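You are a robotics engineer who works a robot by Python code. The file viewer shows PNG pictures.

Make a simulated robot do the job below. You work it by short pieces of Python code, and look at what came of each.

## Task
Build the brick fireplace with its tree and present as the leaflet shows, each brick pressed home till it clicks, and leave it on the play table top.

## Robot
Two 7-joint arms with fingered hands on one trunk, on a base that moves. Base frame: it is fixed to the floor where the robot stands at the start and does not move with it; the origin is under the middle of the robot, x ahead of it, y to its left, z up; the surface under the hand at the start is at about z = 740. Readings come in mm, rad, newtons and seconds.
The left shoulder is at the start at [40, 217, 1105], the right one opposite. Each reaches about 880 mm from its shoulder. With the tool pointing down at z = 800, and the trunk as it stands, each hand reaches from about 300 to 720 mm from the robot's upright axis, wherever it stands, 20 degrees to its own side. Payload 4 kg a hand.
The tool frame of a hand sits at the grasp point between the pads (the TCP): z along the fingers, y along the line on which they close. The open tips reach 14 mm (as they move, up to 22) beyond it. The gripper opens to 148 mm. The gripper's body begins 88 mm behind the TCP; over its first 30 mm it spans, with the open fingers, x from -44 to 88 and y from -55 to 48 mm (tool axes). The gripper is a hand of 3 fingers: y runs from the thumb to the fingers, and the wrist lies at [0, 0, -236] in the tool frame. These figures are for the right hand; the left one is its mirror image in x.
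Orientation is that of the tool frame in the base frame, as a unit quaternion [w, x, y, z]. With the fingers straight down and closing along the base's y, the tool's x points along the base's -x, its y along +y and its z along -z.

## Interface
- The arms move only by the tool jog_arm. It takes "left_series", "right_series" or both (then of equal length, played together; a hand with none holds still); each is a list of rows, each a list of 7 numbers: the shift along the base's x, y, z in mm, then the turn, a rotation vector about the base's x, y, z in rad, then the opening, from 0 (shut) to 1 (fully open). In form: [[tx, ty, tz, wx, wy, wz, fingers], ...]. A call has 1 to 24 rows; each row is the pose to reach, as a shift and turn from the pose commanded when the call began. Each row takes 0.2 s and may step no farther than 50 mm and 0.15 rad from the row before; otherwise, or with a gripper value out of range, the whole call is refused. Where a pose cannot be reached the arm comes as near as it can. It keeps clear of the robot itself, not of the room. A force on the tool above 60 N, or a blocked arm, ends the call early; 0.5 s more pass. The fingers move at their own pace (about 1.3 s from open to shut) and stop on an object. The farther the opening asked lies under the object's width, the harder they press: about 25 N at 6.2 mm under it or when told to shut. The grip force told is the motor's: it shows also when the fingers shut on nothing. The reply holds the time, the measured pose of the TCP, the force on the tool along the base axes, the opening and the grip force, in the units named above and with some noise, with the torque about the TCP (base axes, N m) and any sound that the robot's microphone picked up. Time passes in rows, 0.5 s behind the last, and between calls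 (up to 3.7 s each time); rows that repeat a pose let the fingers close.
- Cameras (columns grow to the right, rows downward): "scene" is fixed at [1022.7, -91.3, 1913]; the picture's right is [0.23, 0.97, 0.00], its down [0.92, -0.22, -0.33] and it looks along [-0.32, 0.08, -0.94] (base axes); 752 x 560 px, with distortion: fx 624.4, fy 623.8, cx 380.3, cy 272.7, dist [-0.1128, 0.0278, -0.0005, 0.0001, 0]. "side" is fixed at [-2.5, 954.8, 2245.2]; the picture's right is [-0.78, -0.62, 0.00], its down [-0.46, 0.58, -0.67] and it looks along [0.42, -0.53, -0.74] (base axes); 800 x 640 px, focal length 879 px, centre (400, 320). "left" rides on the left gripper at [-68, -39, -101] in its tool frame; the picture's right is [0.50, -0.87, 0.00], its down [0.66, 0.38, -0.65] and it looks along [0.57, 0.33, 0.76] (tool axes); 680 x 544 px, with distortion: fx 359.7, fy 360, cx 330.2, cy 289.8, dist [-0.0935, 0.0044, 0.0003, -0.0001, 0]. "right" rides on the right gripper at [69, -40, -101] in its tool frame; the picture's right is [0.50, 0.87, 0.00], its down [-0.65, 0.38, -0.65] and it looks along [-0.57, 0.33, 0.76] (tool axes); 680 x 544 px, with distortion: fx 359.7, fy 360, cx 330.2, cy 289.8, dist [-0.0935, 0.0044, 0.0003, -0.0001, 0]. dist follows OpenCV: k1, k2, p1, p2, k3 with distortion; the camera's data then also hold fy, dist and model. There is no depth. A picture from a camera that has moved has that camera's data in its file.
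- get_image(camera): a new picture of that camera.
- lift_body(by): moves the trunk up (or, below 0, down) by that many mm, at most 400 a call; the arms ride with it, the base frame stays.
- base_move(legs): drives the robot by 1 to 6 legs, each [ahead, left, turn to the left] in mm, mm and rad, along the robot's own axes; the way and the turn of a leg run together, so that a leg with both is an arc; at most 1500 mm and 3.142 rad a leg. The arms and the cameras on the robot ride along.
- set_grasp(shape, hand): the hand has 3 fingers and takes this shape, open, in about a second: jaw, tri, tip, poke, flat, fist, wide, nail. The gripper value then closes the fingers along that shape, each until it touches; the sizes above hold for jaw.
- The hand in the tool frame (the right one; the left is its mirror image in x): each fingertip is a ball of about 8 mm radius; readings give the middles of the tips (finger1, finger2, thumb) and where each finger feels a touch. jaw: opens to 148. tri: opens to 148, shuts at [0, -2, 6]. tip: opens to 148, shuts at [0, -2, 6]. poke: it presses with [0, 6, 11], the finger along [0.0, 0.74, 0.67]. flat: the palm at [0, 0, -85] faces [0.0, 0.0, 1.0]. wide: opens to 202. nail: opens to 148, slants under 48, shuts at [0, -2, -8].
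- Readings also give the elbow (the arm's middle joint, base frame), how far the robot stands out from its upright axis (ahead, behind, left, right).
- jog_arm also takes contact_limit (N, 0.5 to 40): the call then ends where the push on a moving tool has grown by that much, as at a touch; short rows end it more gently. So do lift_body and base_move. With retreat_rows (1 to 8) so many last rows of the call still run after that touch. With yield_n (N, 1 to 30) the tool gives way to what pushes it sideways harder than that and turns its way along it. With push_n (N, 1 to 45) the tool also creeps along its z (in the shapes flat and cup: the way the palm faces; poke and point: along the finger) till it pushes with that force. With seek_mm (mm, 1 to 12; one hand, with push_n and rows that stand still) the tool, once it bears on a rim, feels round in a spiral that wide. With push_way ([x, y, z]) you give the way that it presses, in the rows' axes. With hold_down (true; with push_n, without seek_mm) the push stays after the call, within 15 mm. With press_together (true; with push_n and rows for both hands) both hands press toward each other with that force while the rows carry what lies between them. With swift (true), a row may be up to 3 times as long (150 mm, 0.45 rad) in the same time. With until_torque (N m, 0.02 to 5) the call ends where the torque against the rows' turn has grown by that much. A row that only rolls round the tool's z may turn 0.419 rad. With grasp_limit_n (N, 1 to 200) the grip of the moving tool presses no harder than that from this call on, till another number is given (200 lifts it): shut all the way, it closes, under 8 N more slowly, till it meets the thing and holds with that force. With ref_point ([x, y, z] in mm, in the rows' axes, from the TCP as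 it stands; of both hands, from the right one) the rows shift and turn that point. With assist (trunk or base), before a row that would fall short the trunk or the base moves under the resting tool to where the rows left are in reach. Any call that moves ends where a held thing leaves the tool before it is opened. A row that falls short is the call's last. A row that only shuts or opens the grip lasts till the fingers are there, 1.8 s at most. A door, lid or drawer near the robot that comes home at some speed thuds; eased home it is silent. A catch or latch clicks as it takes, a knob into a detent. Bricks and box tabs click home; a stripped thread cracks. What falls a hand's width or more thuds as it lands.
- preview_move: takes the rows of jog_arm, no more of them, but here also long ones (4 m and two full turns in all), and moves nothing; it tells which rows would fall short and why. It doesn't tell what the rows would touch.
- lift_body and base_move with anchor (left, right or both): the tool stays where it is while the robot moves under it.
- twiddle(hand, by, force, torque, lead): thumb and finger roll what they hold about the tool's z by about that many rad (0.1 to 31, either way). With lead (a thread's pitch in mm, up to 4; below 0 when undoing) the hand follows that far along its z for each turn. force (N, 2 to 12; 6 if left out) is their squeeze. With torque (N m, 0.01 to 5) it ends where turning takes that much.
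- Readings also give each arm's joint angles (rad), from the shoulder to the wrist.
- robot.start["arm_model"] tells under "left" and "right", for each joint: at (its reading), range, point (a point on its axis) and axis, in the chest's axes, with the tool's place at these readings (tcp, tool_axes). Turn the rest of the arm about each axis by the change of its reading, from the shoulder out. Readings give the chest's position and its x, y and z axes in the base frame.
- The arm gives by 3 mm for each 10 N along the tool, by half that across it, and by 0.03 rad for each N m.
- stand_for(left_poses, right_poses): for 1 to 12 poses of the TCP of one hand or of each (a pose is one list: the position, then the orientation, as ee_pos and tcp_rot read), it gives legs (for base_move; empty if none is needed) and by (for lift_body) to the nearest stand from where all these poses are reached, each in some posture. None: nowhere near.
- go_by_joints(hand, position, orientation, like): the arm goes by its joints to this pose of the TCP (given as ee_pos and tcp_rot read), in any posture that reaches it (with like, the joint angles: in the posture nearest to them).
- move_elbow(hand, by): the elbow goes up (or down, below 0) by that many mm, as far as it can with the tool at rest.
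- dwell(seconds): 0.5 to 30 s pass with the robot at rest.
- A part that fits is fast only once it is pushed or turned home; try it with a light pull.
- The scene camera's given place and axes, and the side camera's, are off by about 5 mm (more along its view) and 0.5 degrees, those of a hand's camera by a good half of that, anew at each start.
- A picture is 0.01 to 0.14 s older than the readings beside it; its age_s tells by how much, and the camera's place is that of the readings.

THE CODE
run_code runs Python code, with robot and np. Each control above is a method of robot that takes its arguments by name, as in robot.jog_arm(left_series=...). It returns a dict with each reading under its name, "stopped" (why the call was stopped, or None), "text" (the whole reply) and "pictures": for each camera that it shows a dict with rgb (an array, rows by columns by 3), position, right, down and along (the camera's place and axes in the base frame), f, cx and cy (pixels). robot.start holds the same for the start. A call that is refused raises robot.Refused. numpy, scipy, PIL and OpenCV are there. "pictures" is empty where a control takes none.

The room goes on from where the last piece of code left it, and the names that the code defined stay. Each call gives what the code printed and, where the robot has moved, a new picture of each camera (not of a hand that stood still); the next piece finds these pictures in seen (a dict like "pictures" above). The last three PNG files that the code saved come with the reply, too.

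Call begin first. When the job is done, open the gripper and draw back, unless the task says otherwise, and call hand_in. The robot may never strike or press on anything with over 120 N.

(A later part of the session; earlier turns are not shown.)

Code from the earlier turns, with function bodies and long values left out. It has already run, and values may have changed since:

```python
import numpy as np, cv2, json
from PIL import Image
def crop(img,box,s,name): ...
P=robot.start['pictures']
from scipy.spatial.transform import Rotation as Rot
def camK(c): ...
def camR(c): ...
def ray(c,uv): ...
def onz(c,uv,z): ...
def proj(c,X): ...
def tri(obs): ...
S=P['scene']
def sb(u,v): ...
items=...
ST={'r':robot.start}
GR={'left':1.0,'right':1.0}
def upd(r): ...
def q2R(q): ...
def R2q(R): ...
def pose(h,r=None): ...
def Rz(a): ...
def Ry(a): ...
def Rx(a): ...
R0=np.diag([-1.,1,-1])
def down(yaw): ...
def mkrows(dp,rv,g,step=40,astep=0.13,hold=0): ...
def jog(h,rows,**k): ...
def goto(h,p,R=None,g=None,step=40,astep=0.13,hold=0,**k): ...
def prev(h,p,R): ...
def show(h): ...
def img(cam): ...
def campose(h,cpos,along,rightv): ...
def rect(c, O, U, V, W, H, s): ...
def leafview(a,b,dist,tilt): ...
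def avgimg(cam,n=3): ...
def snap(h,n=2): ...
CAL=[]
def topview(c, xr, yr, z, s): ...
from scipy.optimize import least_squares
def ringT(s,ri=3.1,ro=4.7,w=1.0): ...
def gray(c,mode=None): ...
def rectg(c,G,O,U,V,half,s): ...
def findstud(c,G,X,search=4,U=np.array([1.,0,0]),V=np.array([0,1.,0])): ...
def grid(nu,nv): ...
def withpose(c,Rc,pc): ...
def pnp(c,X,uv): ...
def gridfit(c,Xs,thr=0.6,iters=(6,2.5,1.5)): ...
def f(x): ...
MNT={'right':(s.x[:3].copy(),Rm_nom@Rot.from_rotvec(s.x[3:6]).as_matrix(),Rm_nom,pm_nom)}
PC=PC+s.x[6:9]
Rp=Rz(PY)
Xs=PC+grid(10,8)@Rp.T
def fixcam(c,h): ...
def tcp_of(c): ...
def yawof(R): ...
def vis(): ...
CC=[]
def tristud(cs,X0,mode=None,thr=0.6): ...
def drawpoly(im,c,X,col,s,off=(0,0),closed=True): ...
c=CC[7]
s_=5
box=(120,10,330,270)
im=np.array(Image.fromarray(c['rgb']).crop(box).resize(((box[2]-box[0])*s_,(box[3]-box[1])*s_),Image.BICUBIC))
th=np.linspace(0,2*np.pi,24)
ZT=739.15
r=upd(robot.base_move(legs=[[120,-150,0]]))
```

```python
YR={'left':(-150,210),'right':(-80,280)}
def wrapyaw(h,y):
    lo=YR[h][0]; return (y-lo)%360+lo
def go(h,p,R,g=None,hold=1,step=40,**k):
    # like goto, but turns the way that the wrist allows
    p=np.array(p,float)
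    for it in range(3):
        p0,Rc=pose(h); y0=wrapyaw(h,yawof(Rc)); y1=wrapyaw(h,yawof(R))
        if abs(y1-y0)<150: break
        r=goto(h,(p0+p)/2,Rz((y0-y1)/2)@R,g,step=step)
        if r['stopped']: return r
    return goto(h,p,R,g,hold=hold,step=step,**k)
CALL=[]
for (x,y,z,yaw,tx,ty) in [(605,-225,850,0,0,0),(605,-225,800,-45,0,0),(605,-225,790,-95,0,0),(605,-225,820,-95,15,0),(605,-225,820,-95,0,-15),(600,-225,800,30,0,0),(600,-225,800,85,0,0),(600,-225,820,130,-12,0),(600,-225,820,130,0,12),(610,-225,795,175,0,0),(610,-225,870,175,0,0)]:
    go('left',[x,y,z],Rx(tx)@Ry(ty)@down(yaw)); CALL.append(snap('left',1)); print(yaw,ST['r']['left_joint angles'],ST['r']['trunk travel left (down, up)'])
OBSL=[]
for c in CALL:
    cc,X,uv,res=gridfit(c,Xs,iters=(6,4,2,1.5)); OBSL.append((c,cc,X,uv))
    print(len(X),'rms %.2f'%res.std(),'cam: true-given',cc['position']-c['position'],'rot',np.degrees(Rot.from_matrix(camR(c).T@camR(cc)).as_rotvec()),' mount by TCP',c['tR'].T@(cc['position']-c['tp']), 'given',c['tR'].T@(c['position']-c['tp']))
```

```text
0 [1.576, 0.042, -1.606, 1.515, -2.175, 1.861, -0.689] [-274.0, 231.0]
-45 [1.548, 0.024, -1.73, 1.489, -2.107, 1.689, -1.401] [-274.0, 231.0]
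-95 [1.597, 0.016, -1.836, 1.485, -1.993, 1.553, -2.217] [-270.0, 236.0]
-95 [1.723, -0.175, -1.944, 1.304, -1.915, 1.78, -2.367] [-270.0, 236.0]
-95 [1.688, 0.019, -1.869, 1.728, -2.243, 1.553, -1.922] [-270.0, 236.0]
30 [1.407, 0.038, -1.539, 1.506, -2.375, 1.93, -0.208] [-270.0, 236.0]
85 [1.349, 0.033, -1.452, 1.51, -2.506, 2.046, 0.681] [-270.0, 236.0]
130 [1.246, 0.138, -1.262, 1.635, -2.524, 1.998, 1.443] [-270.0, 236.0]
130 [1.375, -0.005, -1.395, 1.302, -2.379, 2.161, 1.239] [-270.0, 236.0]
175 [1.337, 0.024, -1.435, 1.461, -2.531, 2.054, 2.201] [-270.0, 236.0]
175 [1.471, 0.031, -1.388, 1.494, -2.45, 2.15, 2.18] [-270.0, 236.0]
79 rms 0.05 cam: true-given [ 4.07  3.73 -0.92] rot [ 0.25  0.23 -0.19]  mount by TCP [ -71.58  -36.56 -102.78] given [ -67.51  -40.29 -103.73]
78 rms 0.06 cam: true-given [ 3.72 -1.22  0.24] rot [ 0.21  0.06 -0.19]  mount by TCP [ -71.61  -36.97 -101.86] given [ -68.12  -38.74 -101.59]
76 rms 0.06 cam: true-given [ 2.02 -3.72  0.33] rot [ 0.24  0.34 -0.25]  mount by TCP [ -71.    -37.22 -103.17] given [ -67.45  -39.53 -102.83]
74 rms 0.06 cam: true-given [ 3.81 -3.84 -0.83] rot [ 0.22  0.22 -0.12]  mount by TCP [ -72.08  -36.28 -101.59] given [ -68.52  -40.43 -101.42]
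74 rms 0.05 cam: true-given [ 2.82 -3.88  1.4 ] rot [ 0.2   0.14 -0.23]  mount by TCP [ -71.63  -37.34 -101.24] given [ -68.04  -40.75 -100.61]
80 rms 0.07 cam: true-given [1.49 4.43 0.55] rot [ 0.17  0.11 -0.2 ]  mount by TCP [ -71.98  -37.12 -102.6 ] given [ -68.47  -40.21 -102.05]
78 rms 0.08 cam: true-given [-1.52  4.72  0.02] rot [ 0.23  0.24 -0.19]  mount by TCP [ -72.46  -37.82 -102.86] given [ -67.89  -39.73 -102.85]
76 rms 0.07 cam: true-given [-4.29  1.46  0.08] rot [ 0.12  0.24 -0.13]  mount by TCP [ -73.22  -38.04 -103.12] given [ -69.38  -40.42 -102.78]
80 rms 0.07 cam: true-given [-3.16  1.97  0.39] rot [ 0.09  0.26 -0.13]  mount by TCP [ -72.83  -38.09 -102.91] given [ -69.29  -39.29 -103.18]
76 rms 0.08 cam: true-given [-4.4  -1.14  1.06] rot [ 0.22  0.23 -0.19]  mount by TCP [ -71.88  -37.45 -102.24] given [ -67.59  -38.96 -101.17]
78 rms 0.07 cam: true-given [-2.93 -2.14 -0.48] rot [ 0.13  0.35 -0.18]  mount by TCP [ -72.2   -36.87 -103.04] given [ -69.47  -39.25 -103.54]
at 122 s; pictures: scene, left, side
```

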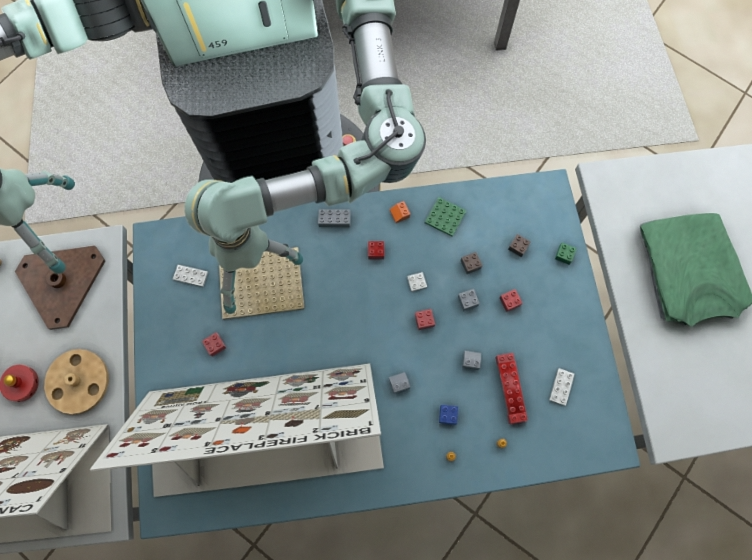

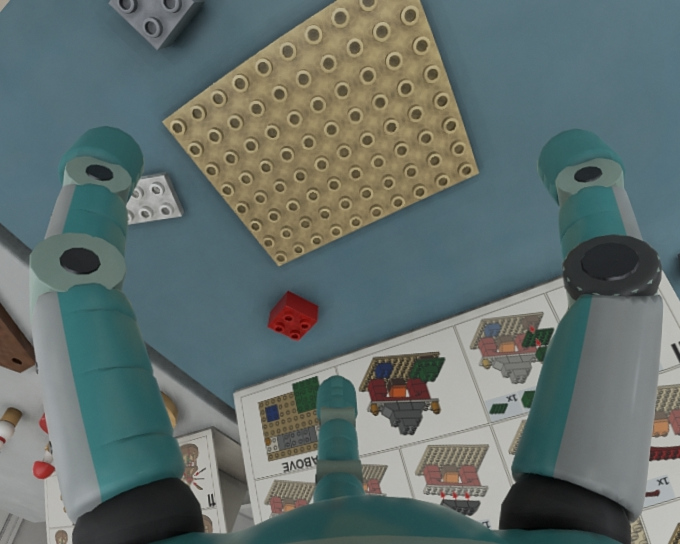

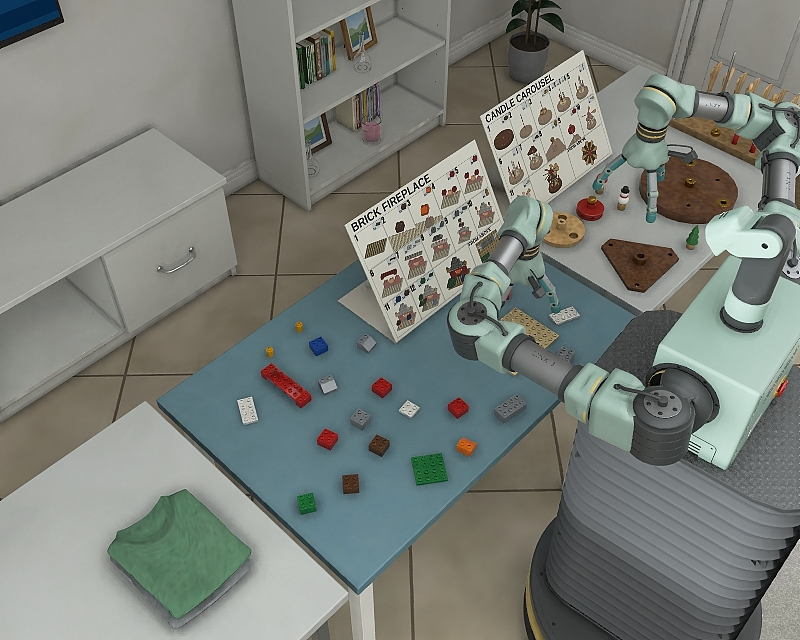

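```python
Rn=np.mean([o[0]['tR'].T@camR(o[0]) for o in OBSL],0); u_,s_,v_=np.linalg.svd(Rn); Rn=u_@v_
pn=np.array([-68.4,-39.7,-102.2]); drv=np.mean([Rot.from_matrix(camR(o[0]).T@camR(o[1])).as_rotvec() for o in OBSL],0)
pmL=np.mean([(o[0]['tR'].T@(o[1]['position']-o[0]['tp'])+pn+o[0]['tR'].T@(o[1]['position']-o[0]['position']))/2 for o in OBSL],0); print(pmL)
MNT['left']=(pmL,Rn@Rot.from_rotvec(drv).as_matrix(),Rn,pn)
MNT['right']=(MNT['right'][0],MNT['right'][1],MNT['right'][2],np.array([68.6,-39.3,-102.0]))
SH=4.5
def mkpart(kind,nu=2,nv=2,h=19.2,lip=5.0):
    a=nu*8-0.1;b=nv*8-0.1; E=[]  # edges: (p,q,[normals])
    X_,Y_,Z_=np.eye(3)
    if kind=='box' or kind=='arch':
        st=grid(nu,nv)+[0,0,h+SH]
        for s in (-1,1):
            E+=[((-a,s*b,h),(a,s*b,h),[Z_,s*Y_]),((s*a,-b,h),(s*a,b,h),[Z_,s*X_]),((s*a,-b,0),(s*a,b,0),[s*X_])]
            if kind=='box': E+=[((-a,s*b,0),(a,s*b,0),[s*Y_])]
            else: E+=[((-a,s*b,0),(-a+15,s*b,0),[s*Y_]),((a,s*b,0),(a-15,s*b,0),[s*Y_])]
            for t in (-1,1): E+=[((s*a,t*b,0),(s*a,t*b,h),[s*X_,t*Y_])]
    elif kind=='slope':
        st=np.array([[-8,8,h+SH],[8,8,h+SH]]); n=np.array([0,-(h-lip),b]); n=n/np.linalg.norm(n)
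        E+=[((-a,b,h),(a,b,h),[Z_,Y_]),((-a,0,h),(a,0,h),[Z_,n]),((-a,-b,lip),(a,-b,lip),[n,-Y_]),((-a,-b,0),(a,-b,0),[-Y_]),((-a,b,0),(a,b,0),[Y_])]
        for s in (-1,1): E+=[((s*a,0,h),(s*a,b,h),[Z_,s*X_]),((s*a,0,h),(s*a,-b,lip),[n,s*X_]),((s*a,-b,0),(s*a,b,0),[s*X_]),((s*a,b,0),(s*a,b,h),[s*X_,Y_]),((s*a,-b,0),(s*a,-b,lip),[s*X_,-Y_])]
    elif kind=='round':
        st=np.array([[0,0,h+SH]]); th=np.linspace(0,2*np.pi,17)
        for t0,t1 in zip(th[:-1],th[1:]):
            n=np.array([np.cos((t0+t1)/2),np.sin((t0+t1)/2),0]); p0=np.array([np.cos(t0),np.sin(t0),0])*a*1.01; p1=np.array([np.cos(t1),np.sin(t1),0])*a*1.01
            E+=[(p0+Z_*h,p1+Z_*h,[Z_,n]),(p0,p1,[n])]
    return dict(kind=kind,st=np.array(st,float),E=[(np.array(p,float),np.array(q,float),np.array(n,float)) for p,q,n in E],a=a,b=b,h=h,nu=nu,nv=nv)
B22=mkpart('box');B24=mkpart('box',4,2);P22=mkpart('box',2,2,6.4);P24=mkpart('box',4,2,6.4);P44=mkpart('box',4,4,6.4);ARCH=mkpart('arch',8,2);SLP=mkpart('slope');RND=mkpart('round',1,1);BASE=mkpart('box',10,8,6.4)
def viseges(part,c,p,R):
    cl=R.T@(c['position']-p); E=list(part['E'])
    if part['kind']=='round':
        t=np.arctan2(cl[1],cl[0]); d=np.arccos(part['a']/np.hypot(*cl[:2]))
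        for s in (-1,1):
            e=np.array([np.cos(t+s*d),np.sin(t+s*d),0])*part['a']; E.append((e,e+[0,0,part['h']],np.array([cl/np.linalg.norm(cl)])))
    return [(a,b) for a,b,n in E if (n@(cl-(a+b)/2)/np.linalg.norm(cl-(a+b)/2)).max()>0.05]
def edgesamples(part,c,p,R,step=1.5):
    cl=R.T@(c['position']-p); Xl=[];Tl=[]
    for a,b in viseges(part,c,p,R):
        L=np.linalg.norm(b-a); n=max(1,int((L-2)/step)); t=(np.arange(n)+.5)/n*(L-2)/L+1/L
        Xl+=list(a+t[:,None]*(b-a)); Tl+=[(b-a)/L]*n
    Xl=np.array(Xl);Tl=np.array(Tl); ok=np.ones(len(Xl),bool)
    for z in np.linspace(part['h']+.1,part['h']+SH,4):
        t=(z-Xl[:,2])/(cl[2]-Xl[:,2]); Y=Xl+t[:,None]*(cl-Xl)
        ok&=~((t>0)&(np.linalg.norm(Y[:,None,:2]-part['st'][None,:,:2],axis=2).min(1)<5.5))
    return Xl[ok],Tl[ok]
def fingermask(c):
    hsv=cv2.cvtColor(cv2.GaussianBlur(c['rgb'],(0,0),1),cv2.COLOR_RGB2HSV)
    m=((hsv[...,0]>=78)&(hsv[...,0]<=96)&(hsv[...,1]>=105)).astype(np.uint8)
    m=cv2.morphologyEx(m,cv2.MORPH_OPEN,np.ones((3,3),np.uint8))
    return cv2.dilate(m,np.ones((5,5),np.uint8))>0
def edgeobs(c,F,M,Xw,Tw,k):
    uv=proj(c,Xw); t=proj(c,Xw+Tw*.2)-uv; t/=np.linalg.norm(t,axis=1,keepdims=True); n=np.c_[-t[:,1],t[:,0]]
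    s=np.arange(-k-1,k+1.01,.25); prof=0
    for d in (-1.3,0,1.3):
        q=(uv[:,None]+n[:,None]*s[None,:,None]+t[:,None]*d).astype(np.float32); prof=prof+cv2.remap(F,q[...,0],q[...,1],cv2.INTER_CUBIC,borderMode=cv2.BORDER_REPLICATE)/3
    g=np.linalg.norm(prof[:,4:]-prof[:,:-4],axis=2); s=s[2:-2]
    loc=np.zeros_like(g,bool); loc[:,1:-1]=(g[:,1:-1]>=g[:,:-2])&(g[:,1:-1]>g[:,2:])
    sc=np.where(loc,np.minimum(g,30)*np.exp(-.5*(s/(k*.7))**2),0); j=np.clip(sc.argmax(1),1,len(s)-2); i=np.arange(len(j))
    off=s[j]+.25*.5*(g[i,j-1]-g[i,j+1])/np.minimum(g[i,j-1]-2*g[i,j]+g[i,j+1],-1e-6)
    ui=np.clip(np.round(uv).astype(int),0,[F.shape[1]-1,F.shape[0]-1])
    ok=(sc[i,j]>0)&(g[i,j]>4)&~M[ui[:,1],ui[:,0]]&(ui[:,0]>3)&(ui[:,1]>3)&(ui[:,0]<F.shape[1]-4)&(ui[:,1]<F.shape[0]-4)
    return uv+n*off[:,None],n,ok,np.minimum(g[i,j]/15,1)
def fitpart(cs,part,p,R,sig=(10,10,10,.1,.1,.3),mode=None,se=(4,2,1.5),ks=(4,2.5,1.5),thr=0.5,sedge=0.8):
    if isinstance(cs,dict): cs=[cs]
    p0=np.array(p,float);R0_=R.copy(); x=np.zeros(6); sig=np.array(sig,float)
    pr=[(c,gray(c,mode),cv2.GaussianBlur(c['rgb'].astype(np.float32),(0,0),.5),fingermask(c)) for c in cs]
    cur=lambda x:(p0+x[:3],Rot.from_rotvec(x[3:]).as_matrix()@R0_)
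    for it,(s1,k) in enumerate([(se[0],0)]+list(zip(se[1:]+se[-1:],ks))):
        p,R=cur(x); ob=[]
        for c,G,F,M in pr:
            fs=[(S_,findstud(c,G,p+R@S_,s1,R[:,0],R[:,1])) for S_ in part['st']]
            fs=[(a,f) for a,f in fs if f and f[1]>thr and not M[int(f[0][1]),int(f[0][0])]]
            Sx=np.array([a for a,f in fs]).reshape(-1,3); Su=np.array([f[0] for a,f in fs]).reshape(-1,2)
            if k:
                Xl,Tl=edgesamples(part,c,p,R); e,n,ok,w=edgeobs(c,F,M,p+Xl@R.T,Tl@R.T,k); ob.append((c,Sx,Su,Xl[ok],e[ok],n[ok],w[ok],[f[1] for a,f in fs]))
            else: ob.append((c,Sx,Su,np.zeros((0,3)),np.zeros((0,2)),np.zeros((0,2)),np.zeros(0),[]))
        def res(x,parts=False):
            p,R=cur(x); A=[];B=[]
            for c,Sx,Su,Xl,e,n,w,_ in ob:
                if len(Sx): A+=list((proj(c,p+Sx@R.T)-Su).ravel())
                if len(Xl): B+=list(((proj(c,p+Xl@R.T)-e)*n).sum(1)*w)
            A=np.array(A);B=np.array(B)
            if parts: return A,B
            rob=lambda r,s: np.sign(r)*s*np.sqrt(np.log1p((r/s)**2))
            return np.r_[rob(A,.5 if it else 3)/.15,rob(B,.25*k+.01)/sedge,x/sig]
        s=least_squares(res,x,x_scale=[1,1,1,.03,.03,.03]); x=s.x
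    A,B=res(x,True); p,R=cur(x)
    info=dict(ns=len(A)//2,srms=round(float(A.std()),2) if len(A) else None,ne=len(B),emed=round(float(np.median(abs(B))),2) if len(B) else None,q=round(float(np.mean(sum([o[7] for o in ob],[]) or [0])),2))
    return p,R,info
def overlay(c,items,name='a.png',half=90,s=5,ctr=None,save=True):
    ctr=proj(c,items[0][1]+items[0][2]@np.array([0,0,10.])) if ctr is None else ctr
    hx,hy=(half,half) if np.isscalar(half) else half
    box=(int(ctr[0]-hx),int(ctr[1]-hy),int(ctr[0]-hx)+2*hx,int(ctr[1]-hy)+2*hy)
    im=np.array(Image.fromarray((255*(c['rgb']/255.)**.75).astype(np.uint8)).crop(box).resize((int(2*hx*s),int(2*hy*s)),Image.BICUBIC)); th=np.linspace(0,2*np.pi,16)
    for k,(part,p,R) in enumerate(items):
        col=[(255,255,0),(255,0,255),(0,255,255)][k%3]
        for a,b in viseges(part,c,p,R): drawpoly(im,c,[p+R@a,p+R@b],col,s,box[:2],False)
        for S_ in part['st']: drawpoly(im,c,p+(S_+np.c_[3*np.cos(th),3*np.sin(th),0*th])@R.T,col,s,box[:2],False)
    if save: Image.fromarray(im).save(name)
    return im
def locate(c,part,xy,z=None,rad=15,yaws=None,mode=None):
    z=ZT if z is None else z; G=gray(c,mode); s=3; T,Mk=ringT(s,3.0,4.65)
    ext=np.abs(part['st'][:,:2]).max()*1.42+1; half=rad+ext+7
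    pa,_=rectg(c,G,np.array([xy[0],xy[1],z+part['h']+SH]),np.array([1.,0,0]),np.array([0,1.,0]),half,s)
    cc=cv2.matchTemplate(pa,T,cv2.TM_CCORR); N=Mk.sum(); m1=cv2.matchTemplate(pa,Mk,cv2.TM_CCORR)/N; m2=cv2.matchTemplate(pa*pa,Mk,cv2.TM_CCORR)/N
    nc=np.maximum(cc/(np.sqrt(np.maximum(m2-m1*m1,4.0)*N)*np.linalg.norm(T)),0)**2; m=nc.shape[0]//2; n=int(rad*s); best=(-1,)
    if yaws is None: yaws=np.arange(0,90 if part['nu']==part['nv'] else 180,2)
    for y in yaws:
        o=np.round(part['st'][:,:2]@Rz(y)[:2,:2].T*s).astype(int)
        sc=sum(nc[m+j-n:m+j+n+1,m+i-n:m+i+n+1] for i,j in o)/len(o); j,i=np.unravel_index(sc.argmax(),sc.shape)
        if sc[j,i]>best[0]: best=(sc[j,i],xy[0]+(i-n)/s,xy[1]+(j-n)/s,y)
    p,R,info=fitpart(c,part,[best[1],best[2],z],Rz(best[3]),sig=(10,10,1,.002,.002,.3),mode=mode,se=(2.5,2,1.5)); info['sc']=round(float(best[0]),2)
    return p,R,info
def look(h,n=2): return fixcam(snap(h,n),h)
def pyaw(R): return np.degrees(np.arctan2(R[1,0],R[0,0]))
def tilt(R): return np.round(np.degrees(R[:2,2]),2)
IT={k:onz(S,uv,760)[:2]+np.array([8,3]) for k,uv in items.items()}
go('left',[*IT['brB'],815],down(175),g=0.6)
c=look('left'); p,R,info=locate(c,B22,IT['brB']); print(p,pyaw(R),info,IT['brB'])
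p2,R2,info=fitpart(c,B22,p,R); print(p2,pyaw(R2),tilt(R2),info)
overlay(c,[(B22,p,R)],half=60,s=6);
```

```text
[ -72.07  -37.21 -102.42]
[660.6  187.02 737.57] 8.12236815158081 {'ns': 4, 'srms': 0.13, 'ne': 146, 'emed': 0.31, 'q': 0.83, 'sc': 0.66} [655.76 185.04]
[661.14 186.82 737.15] 8.193976709841513 [-1.03  0.31] {'ns': 4, 'srms': 0.12, 'ne': 147, 'emed': 0.14, 'q': 0.83}
at 125 s; pictures: scene, left, side, a.png
```

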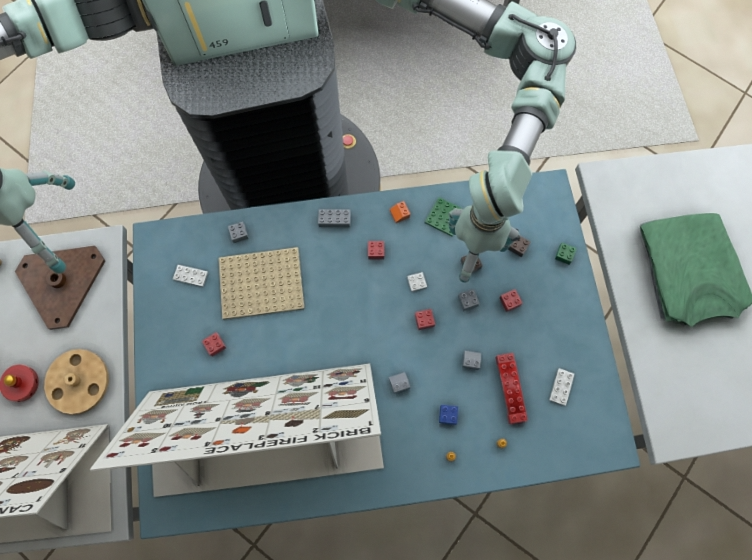

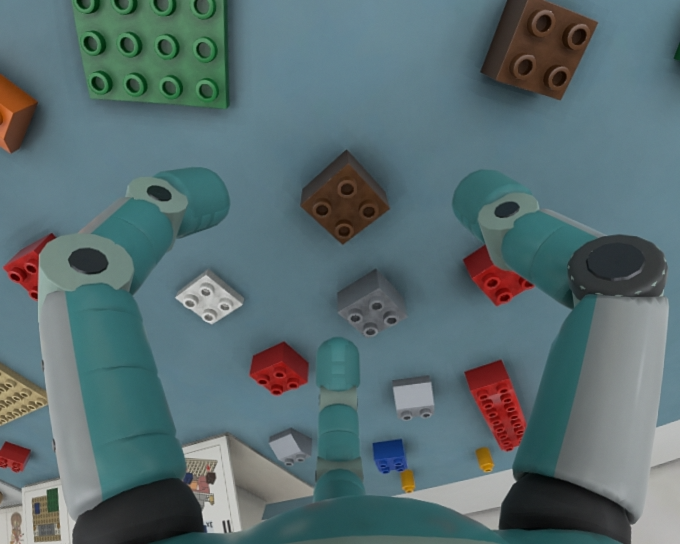

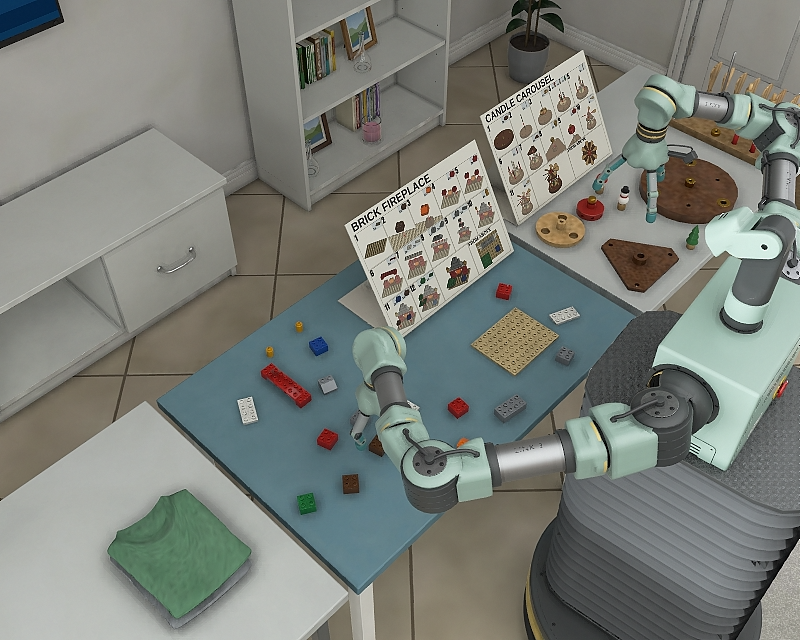

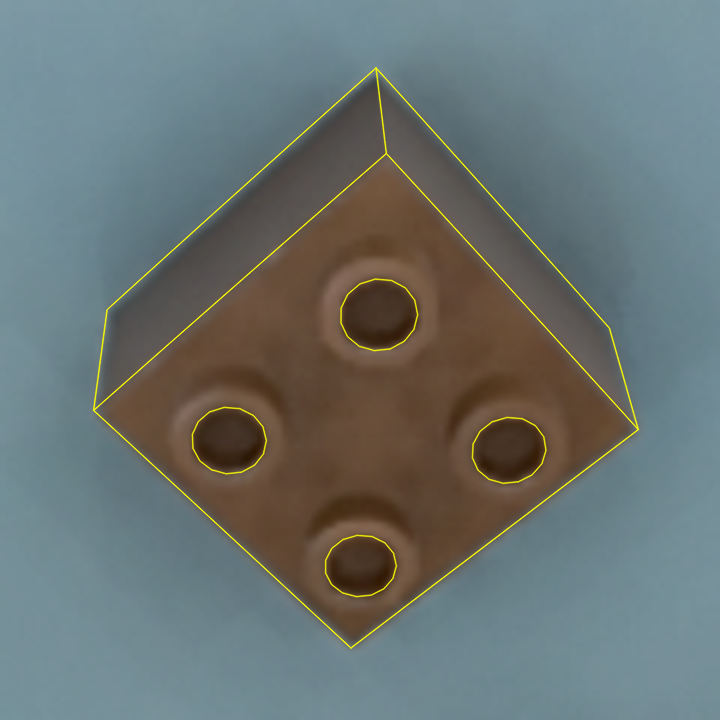

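```python
def inset(part,d):
    q=dict(part); E=[]
    for a,b,n in part['E']:
        v=n.sum(0) if len(n)==2 else n[0]+np.array([0,0,-1.])
        if len(n)==2 and n[0]@n[1]>0.3: v=v*0.2
        E.append((a-v*d,b-v*d,n))
    q['E']=E; return q
s1=np.array([696.1,-330.05]);s2=np.array([716.7,-339.49]);s3=np.array([711.27,-324.61]); ctr=(s1+s2)/2; yw=np.degrees(np.arctan2(*(s3-s1)[::-1]))
for d in (0,0.15,0.25,0.35):
    pt=inset(B22,d); p,R,info=fitpart(CC,pt,[*ctr,ZT],Rz(yw),mode=(1,0,0)); print(d,p,pyaw(R),tilt(R),info)
    o=[fitpart(c,pt,p,R,mode=(1,0,0)) for c in CC]; print('  single',np.array([np.r_[a-p,tilt(b)] for a,b,i in o if i['ns']==4]).mean(0),np.array([np.r_[a-p,tilt(b)] for a,b,i in o if i['ns']==4]).std(0))
c=look('left')
for d in (0,0.15,0.25,0.35):
    p,R,info=fitpart(c,inset(B22,d),p2,R2); print(d,p,tilt(R),info)
```

```text
0 [ 706.96 -335.14  738.94] 20.356421892454694 [-0.39  0.21] {'ns': 27, 'srms': 0.14, 'ne': 991, 'emed': 0.43, 'q': 0.69}
  single [ 2.65 -1.69 -2.36 -0.77  0.36] [0.62 0.34 0.26 0.25 0.07]
0.15 [ 706.92 -335.07  739.06] 20.412510126070448 [-0.54  0.21] {'ns': 27, 'srms': 0.14, 'ne': 984, 'emed': 0.24, 'q': 0.69}
  single [ 1.45 -0.97 -1.33 -0.62  0.32] [0.43 0.26 0.05 0.25 0.07]
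0.25 [ 706.76 -334.96  739.18] 20.38438958374148 [-0.49  0.16] {'ns': 27, 'srms': 0.13, 'ne': 978, 'emed': 0.18, 'q': 0.69}
  single [ 0.81 -0.57 -0.74 -0.48  0.27] [0.36 0.24 0.17 0.25 0.1 ]
0.35 [ 706.53 -334.82  739.31] 20.329627236006996 [-0.31  0.06] {'ns': 27, 'srms': 0.11, 'ne': 976, 'emed': 0.15, 'q': 0.69}
  single [ 0.28 -0.23 -0.21 -0.31  0.17] [0.29 0.21 0.32 0.25 0.12]
0 [661.15 186.81 737.13] [-1.02  0.32] {'ns': 4, 'srms': 0.12, 'ne': 146, 'emed': 0.16, 'q': 0.83}
0.15 [660.65 187.1  738.07] [-0.88  0.19] {'ns': 4, 'srms': 0.07, 'ne': 145, 'emed': 0.12, 'q': 0.82}
0.25 [660.34 187.27 738.6 ] [-0.69  0.12] {'ns': 4, 'srms': 0.07, 'ne': 143, 'emed': 0.18, 'q': 0.82}
0.35 [660.06 187.41 738.94] [-0.41 -0.01] {'ns': 4, 'srms': 0.07, 'ne': 141, 'emed': 0.24, 'q': 0.82}
at 125 s; pictures: none, as the robot has not moved
```

```python
B22,B24,P22,P24,P44,ARCH,SLP,RND,BASE=[inset(x,0.35) for x in (B22,B24,P22,P24,P44,ARCH,SLP,RND,BASE)]
def rel(h,d,rv=(0,0,0),g=None,step=20,hold=1,**k):
    return jog(h,mkrows(np.array(d,float),np.array(rv,float),GR[h] if g is None else g,step,0.13,hold),**k)
def intool(c,p,R):
    pt,Rt=tcp_of(c); return Rt.T@(p-pt),Rt.T@R
def fromtool(c,pl,Rl):
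    pt,Rt=tcp_of(c); return pt+Rt@pl,Rt@Rl
def desc(pl,Rl):
    M=R0@Rl; return 'in tool %s yaw %.1f tilt %s'%(pl,(pyaw(M)+45)%90-45,tilt(M))
def servo_grasp(h,part,p,R,Rg,off,mode=None,dz=0,tol=0.8,n=3):
    # Rg, off: tool pose in the part's frame; dz: hover height
    for i in range(n):
        c=look(h); p,R,info=fitpart(c,part,p,R,sig=(6,6,2,.003,.003,.1),mode=mode)
        pt,Rt=tcp_of(c); Ry_=Rz(pyaw(R)); d=p+Ry_@np.array(off,float)+[0,0,dz]-pt; rv=Rot.from_matrix(Ry_@Rg@Rt.T).as_rotvec()
        print('  servo',d,np.degrees(rv),info)
        if np.linalg.norm(d)<tol and np.linalg.norm(rv)<0.012: break
        rel(h,d,rv)
    return p,R
p,R,info=locate(c,B22,IT['brB'])
print(prev('left',p+[0,0,45],down(pyaw(R)+180))[:100])
go('left',p+[0,0,50],down(pyaw(R)+180),g=0.42); show('left')
p,R=servo_grasp('left',B22,p,R,down(180),(0,0,19),dz=20,n=1)
p,R=servo_grasp('left',B22,p,R,down(180),(0,0,19),dz=0)
c0=look('left'); p,R,info=fitpart(c0,B22,p,R); print(desc(*intool(c0,p,R)),info)
r=jog('left',[[0,0,0,0,0,0,0]]*3,grasp_limit_n=12); print('\n'.join(l for l in r['text'].split('\n') if not l.startswith('right')))
c=look('left'); p,R,info=fitpart(c,B22,p,R); print(desc(*intool(c,p,R)),info)
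overlay(c,[(B22,p,R)],half=120,s=4);
```

```text
every row is in reach
left fingertips at the last pose, as now bent (base frame): [[620.0, 156.0, 77
left pos [662.6 187.  788. ] yaw -172.32 z [-0.006, 0.006, -1.0] F [0.3, -0.7, -0.6] T [-0.03, -0.02, 0.03] w 56.6 gf 0.1 J [1.318, 0.895, -1.388, 1.56, -2.337, 1.876, 1.758]
  servo [ -0.68  -0.32 -11.18] [-0.2  -0.29  0.44] {'ns': 4, 'srms': 0.1, 'ne': 136, 'emed': 0.27, 'q': 0.76}
  servo [ -0.02  -0.33 -20.45] [-0.12  0.15  0.09] {'ns': 4, 'srms': 0.14, 'ne': 135, 'emed': 0.24, 'q': 0.74}
  servo [0.06 0.73 0.53] [ 0.35 -0.16 -0.37] {'ns': 4, 'srms': 0.07, 'ne': 123, 'emed': 0.25, 'q': 0.77}
  servo [0.44 0.67 0.88] [-0.11  0.02  0.08] {'ns': 3, 'srms': 0.03, 'ne': 122, 'emed': 0.17, 'q': 0.82}
in tool [ 0.1   0.25 19.47] yaw 0.2 tilt [ 0.15 -0.29] {'ns': 4, 'srms': 0.08, 'ne': 129, 'emed': 0.27, 'q': 0.76}
time_s: 131.4
left_ee_pos: [661.0, 187.9, 757.3]
left_tcp_rot: [-0.002, 0.998, 0.071, -0.001]
left_contact_force: [0.1, -0.5, 0.2]
left_mean force: [0.1, -0.21, 0.03]
left_ft_torque: [0.02, -0.03, 0.0]
left_grip_width: 30.7
left_grip_force: 11.9
left_shape: jaw
left_fingertips: [[-20.9, 11.3, 4.3], [19.7, 10.4, 5.2], [0.3, -18.0, 3.5]]
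left_touch: [[-15.4, 12.1, 5.4], [15.7, 12.2, 8.8], [0.2, -11.7, 3.8]]
left_joint angles: [1.25, 0.885, -1.375, 1.545, -2.349, 1.808, 1.791]
left_elbow: [404.0, 331.0, 1025.5]
left joints allow a turn about the tool's z of: [4.887, -1.571]
trunk travel left (down, up): [-270.0, 236.0]
robot x, y, heading: [119.8, -151.3, -0.002]
stands out: [603.0, 275.0, 553.0, 620.0]
chest position: [141.6, -151.4, 1101.6]
chest axes: [[0.9998, 0.0002, -0.0182], [-0.0002, 1.0, 0.0003], [0.0182, -0.0003, 0.9998]]
in tool [ 0.57 -1.13 16.84] yaw 0.4 tilt [2.95 4.64] {'ns': 0, 'srms': None, 'ne': 30, 'emed': 0.13, 'q': 0.0}
at 131 s; pictures: scene, left, side, a.png
```

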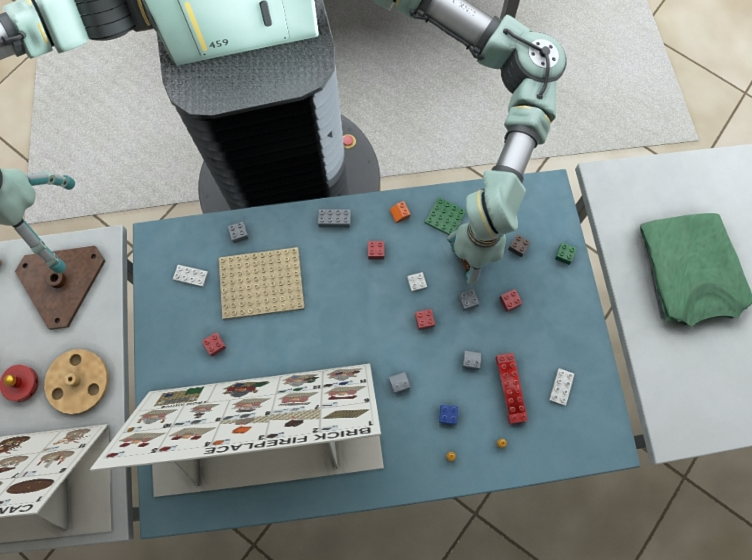

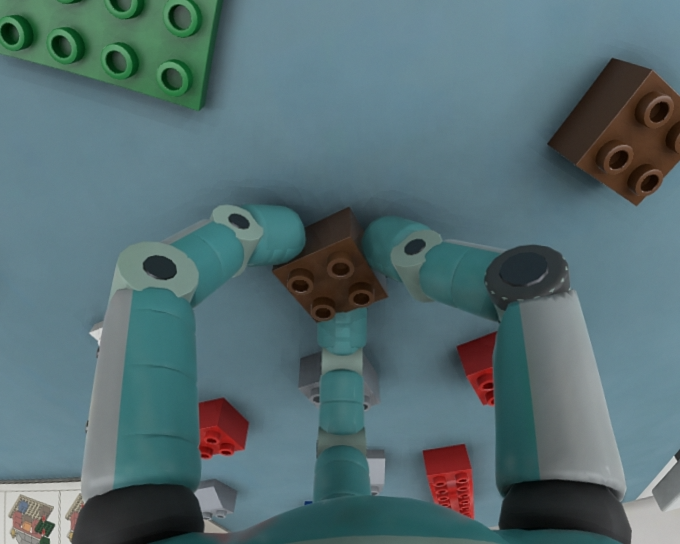

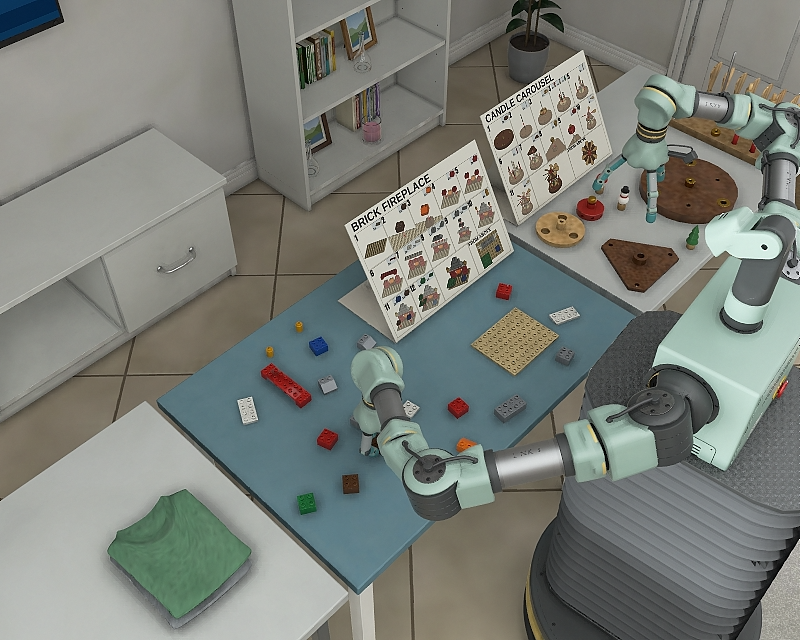

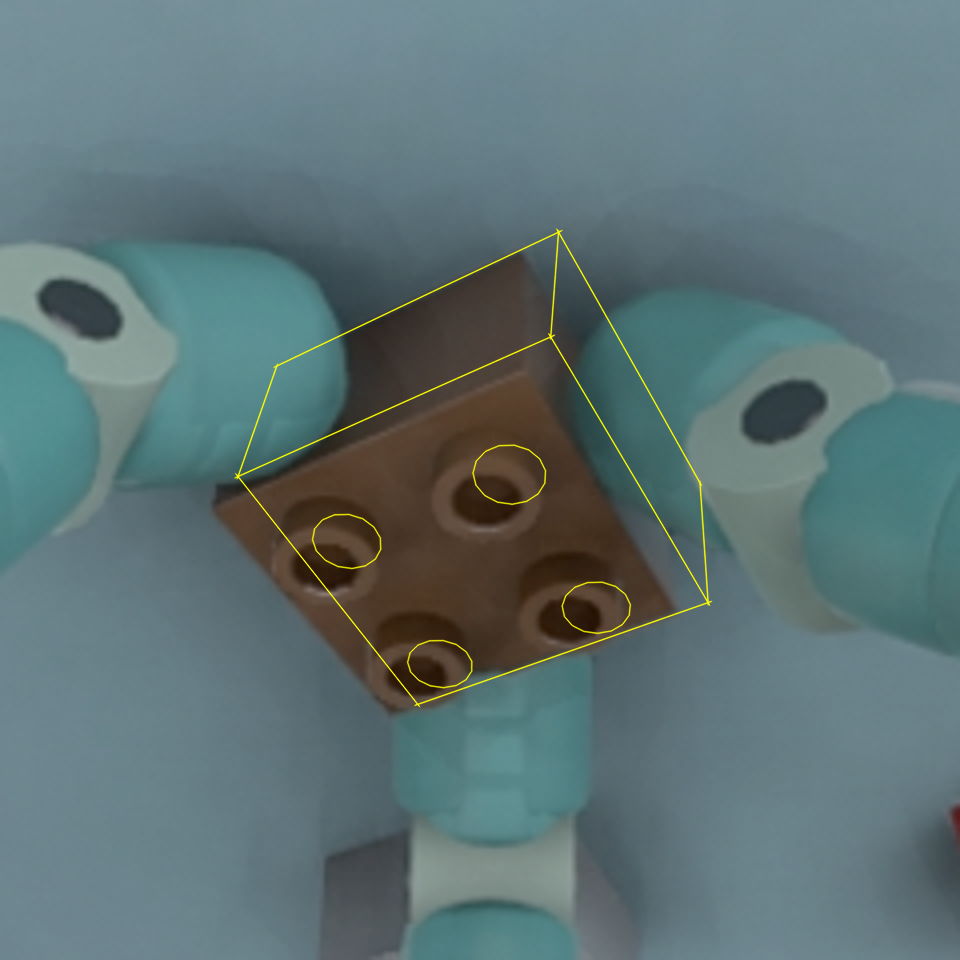

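```python
def refit(c,part,p,R,mode=None,wide=7,**k):
    p,R,info=fitpart(c,part,p,R,mode=mode,se=(wide,3,2),thr=0.4,**k)
    return fitpart(c,part,p,R,mode=mode,se=(2,1.5,1.5),ks=(2.5,1.5),thr=0.4,**k)
c=look('left'); p,R,info=refit(c,B22,*fromtool(c,np.array([0,3,18.]),R0.T@Rz(0))); print(desc(*intool(c,p,R)),info)
pl,Rl=intool(c,p,R)
rel('left',(0,0,60),step=15)
c=look('left'); p,R,info=refit(c,B22,*fromtool(c,pl,Rl)); pl,Rl=intool(c,p,R); print(desc(pl,Rl),info); show('left')
overlay(c,[(B22,p,R)],half=90,s=4);
```

```text
in tool [ 0.4   3.15 18.2 ] yaw -0.5 tilt [-1.87  2.36] {'ns': 4, 'srms': 0.03, 'ne': 84, 'emed': 0.3, 'q': 0.66}
in tool [ 0.47  3.46 18.75] yaw -1.7 tilt [-1.88  3.21] {'ns': 4, 'srms': 0.08, 'ne': 88, 'emed': 0.21, 'q': 0.62}
left pos [660.1 188.2 818.6] yaw -171.86 z [-0.002, 0.004, -1.0] F [-0.2, 0.1, -1.2] T [-0.01, -0.03, -0.01] w 30.3 gf 12.4 J [1.374, 0.911, -1.388, 1.59, -2.332, 1.934, 1.749]
at 133 s; pictures: scene, left, side, a.png
```

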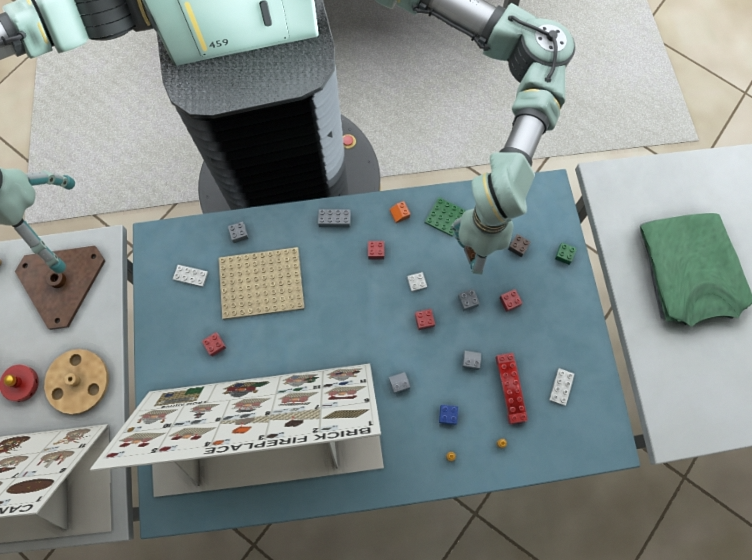

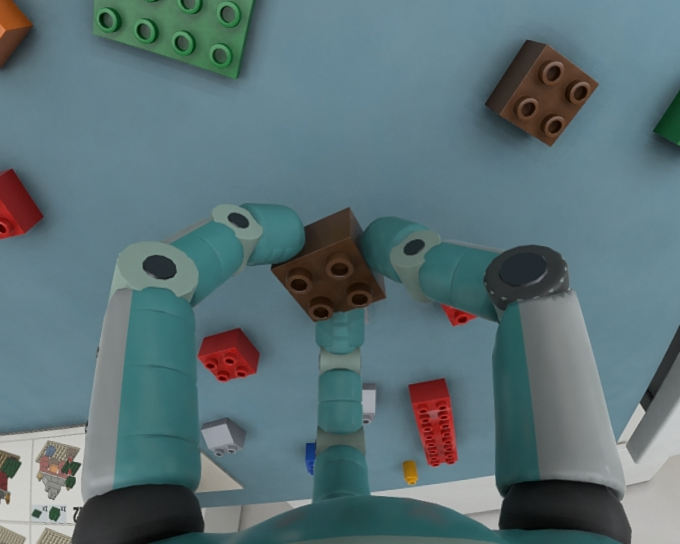

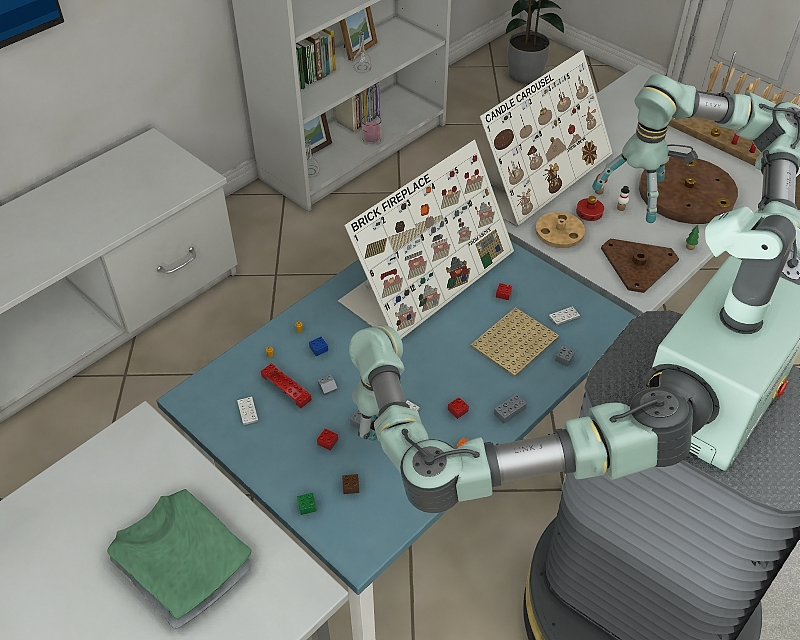

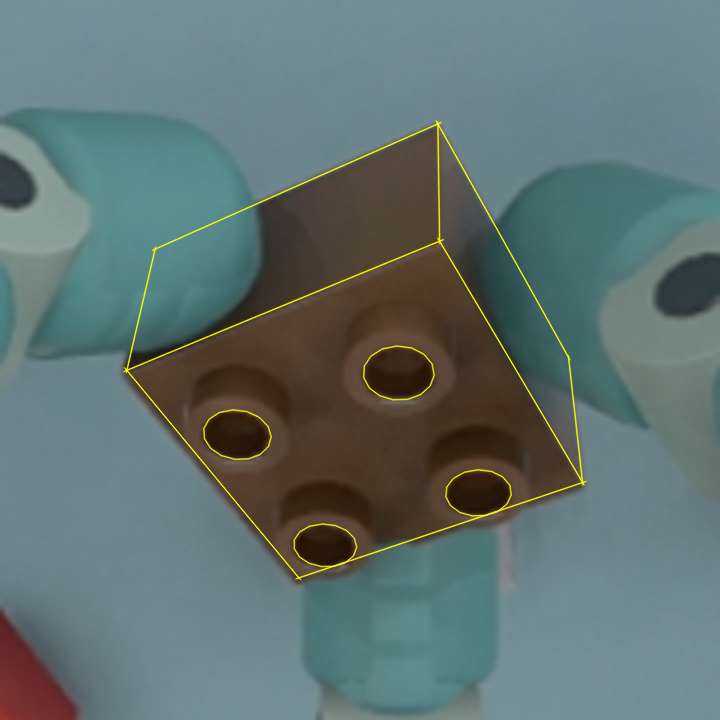

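```python
RAW22=mkpart('box')
def edgereport(c,part,p,R):
    F=cv2.GaussianBlur(c['rgb'].astype(np.float32),(0,0),.5);M=fingermask(c); cl=R.T@(c['position']-p); out=[]
    for a,b,n in part['E']:
        v=(n@(cl-(a+b)/2)/np.linalg.norm(cl-(a+b)/2))
        if v.max()<0.05: continue
        q=dict(part);q['E']=[(a,b,n)]
        try: Xl,Tl=edgesamples(q,c,p,R,step=1)
        except: continue
        if len(Xl)<4: continue
        e,nn,ok,w=edgeobs(c,F,M,p+Xl@R.T,Tl@R.T,3.5)
        if ok.sum()<4: continue
        uv=proj(c,p+Xl@R.T); dpx=((e-uv)*nn).sum(1)[ok]
        side=n[np.abs(n[:,2])<.5].sum(0); sp=((proj(c,p+(Xl+side)@R.T)-uv)*nn).sum(1)[ok].mean(); zp=((proj(c,p+(Xl+[0,0,1])@R.T)-uv)*nn).sum(1)[ok].mean()
        typ=('vert' if a[2]!=b[2] else 'top' if a[2]>0 else 'bot')+('-sil' if (len(n)==1 or v.min()<0) else '-in')
        out.append((typ,np.median(dpx)*np.sign(sp),np.percentile(dpx,75)-np.percentile(dpx,25),abs(sp),zp*np.sign(sp),ok.sum()))
    return out
pp,RR,info=locate(c0,B22,(661,187))
pp,RR,info=fitpart(c0,RAW22,pp,RR,sig=(10,10,10,.0005,.0005,.3),sedge=1e3); print(pp,info)
for o in edgereport(c0,RAW22,pp,RR): print('%s out %.2f px iqr %.2f | px per mm side %.2f z %.2f n %d'%o)
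pr_,Rr_,info=fitpart(CC,RAW22,[*ctr,ZT],Rz(yw),sig=(10,10,10,.0005,.0005,.3),sedge=1e3,mode=(1,0,0)); print(pr_,info)
al=[o for c_ in CC for o in edgereport(c_,RAW22,pr_,Rr_)]
for t in sorted(set(o[0] for o in al)): print(t,np.median([o[1:5] for o in al if o[0]==t],0),np.std([o[1] for o in al if o[0]==t]))
im1=overlay(c0,[(RAW22,pp,RR)],half=70,s=8,save=False); im2=overlay(c0,[],ctr=proj(c0,pp+[0,0,10]),half=70,s=8,save=False)
Image.fromarray(np.hstack([im1[100:,100:-100],im2[100:,100:-100]])).save('a.png')
```

```text
[660.45 186.82 738.51] {'ns': 4, 'srms': 0.06, 'ne': 134, 'emed': 0.61, 'q': 0.76}
top-sil out -0.01 px iqr 0.22 | px per mm side 2.35 z 1.23 n 29
top-in out -0.79 px iqr 0.13 | px per mm side 2.62 z -1.43 n 29
bot-sil out -1.58 px iqr 0.19 | px per mm side 2.43 z -1.11 n 29
vert-sil out -1.17 px iqr 0.12 | px per mm side 3.82 z -0.00 n 17
vert-in out -0.08 px iqr 0.21 | px per mm side 1.67 z -0.00 n 17
top-in out -0.98 px iqr 0.17 | px per mm side 2.83 z -0.60 n 29
top-sil out 0.22 px iqr 0.22 | px per mm side 1.96 z 1.69 n 14
bot-sil out -0.87 px iqr 0.59 | px per mm side 2.56 z -0.45 n 27
vert-sil out -0.76 px iqr 0.18 | px per mm side 3.09 z -0.00 n 17
[ 706.4  -334.79  739.25] {'ns': 27, 'srms': 0.1, 'ne': 991, 'emed': 0.56, 'q': 0.69}
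bot-sil [-0.89  0.12  1.17 -0.88] 0.1753836134887333
top-in [-0.15  0.3   1.2  -1.02] 0.21217525462394254
top-sil [-0.11  0.13  1.01  1.05] 0.7219255258659826
vert-in [ 0.22  0.53  0.39 -0.  ] 0.6251248945720891
vert-sil [-0.68  0.11  2.02  0.  ] 0.4712646513513589
at 133 s; pictures: a.png
```

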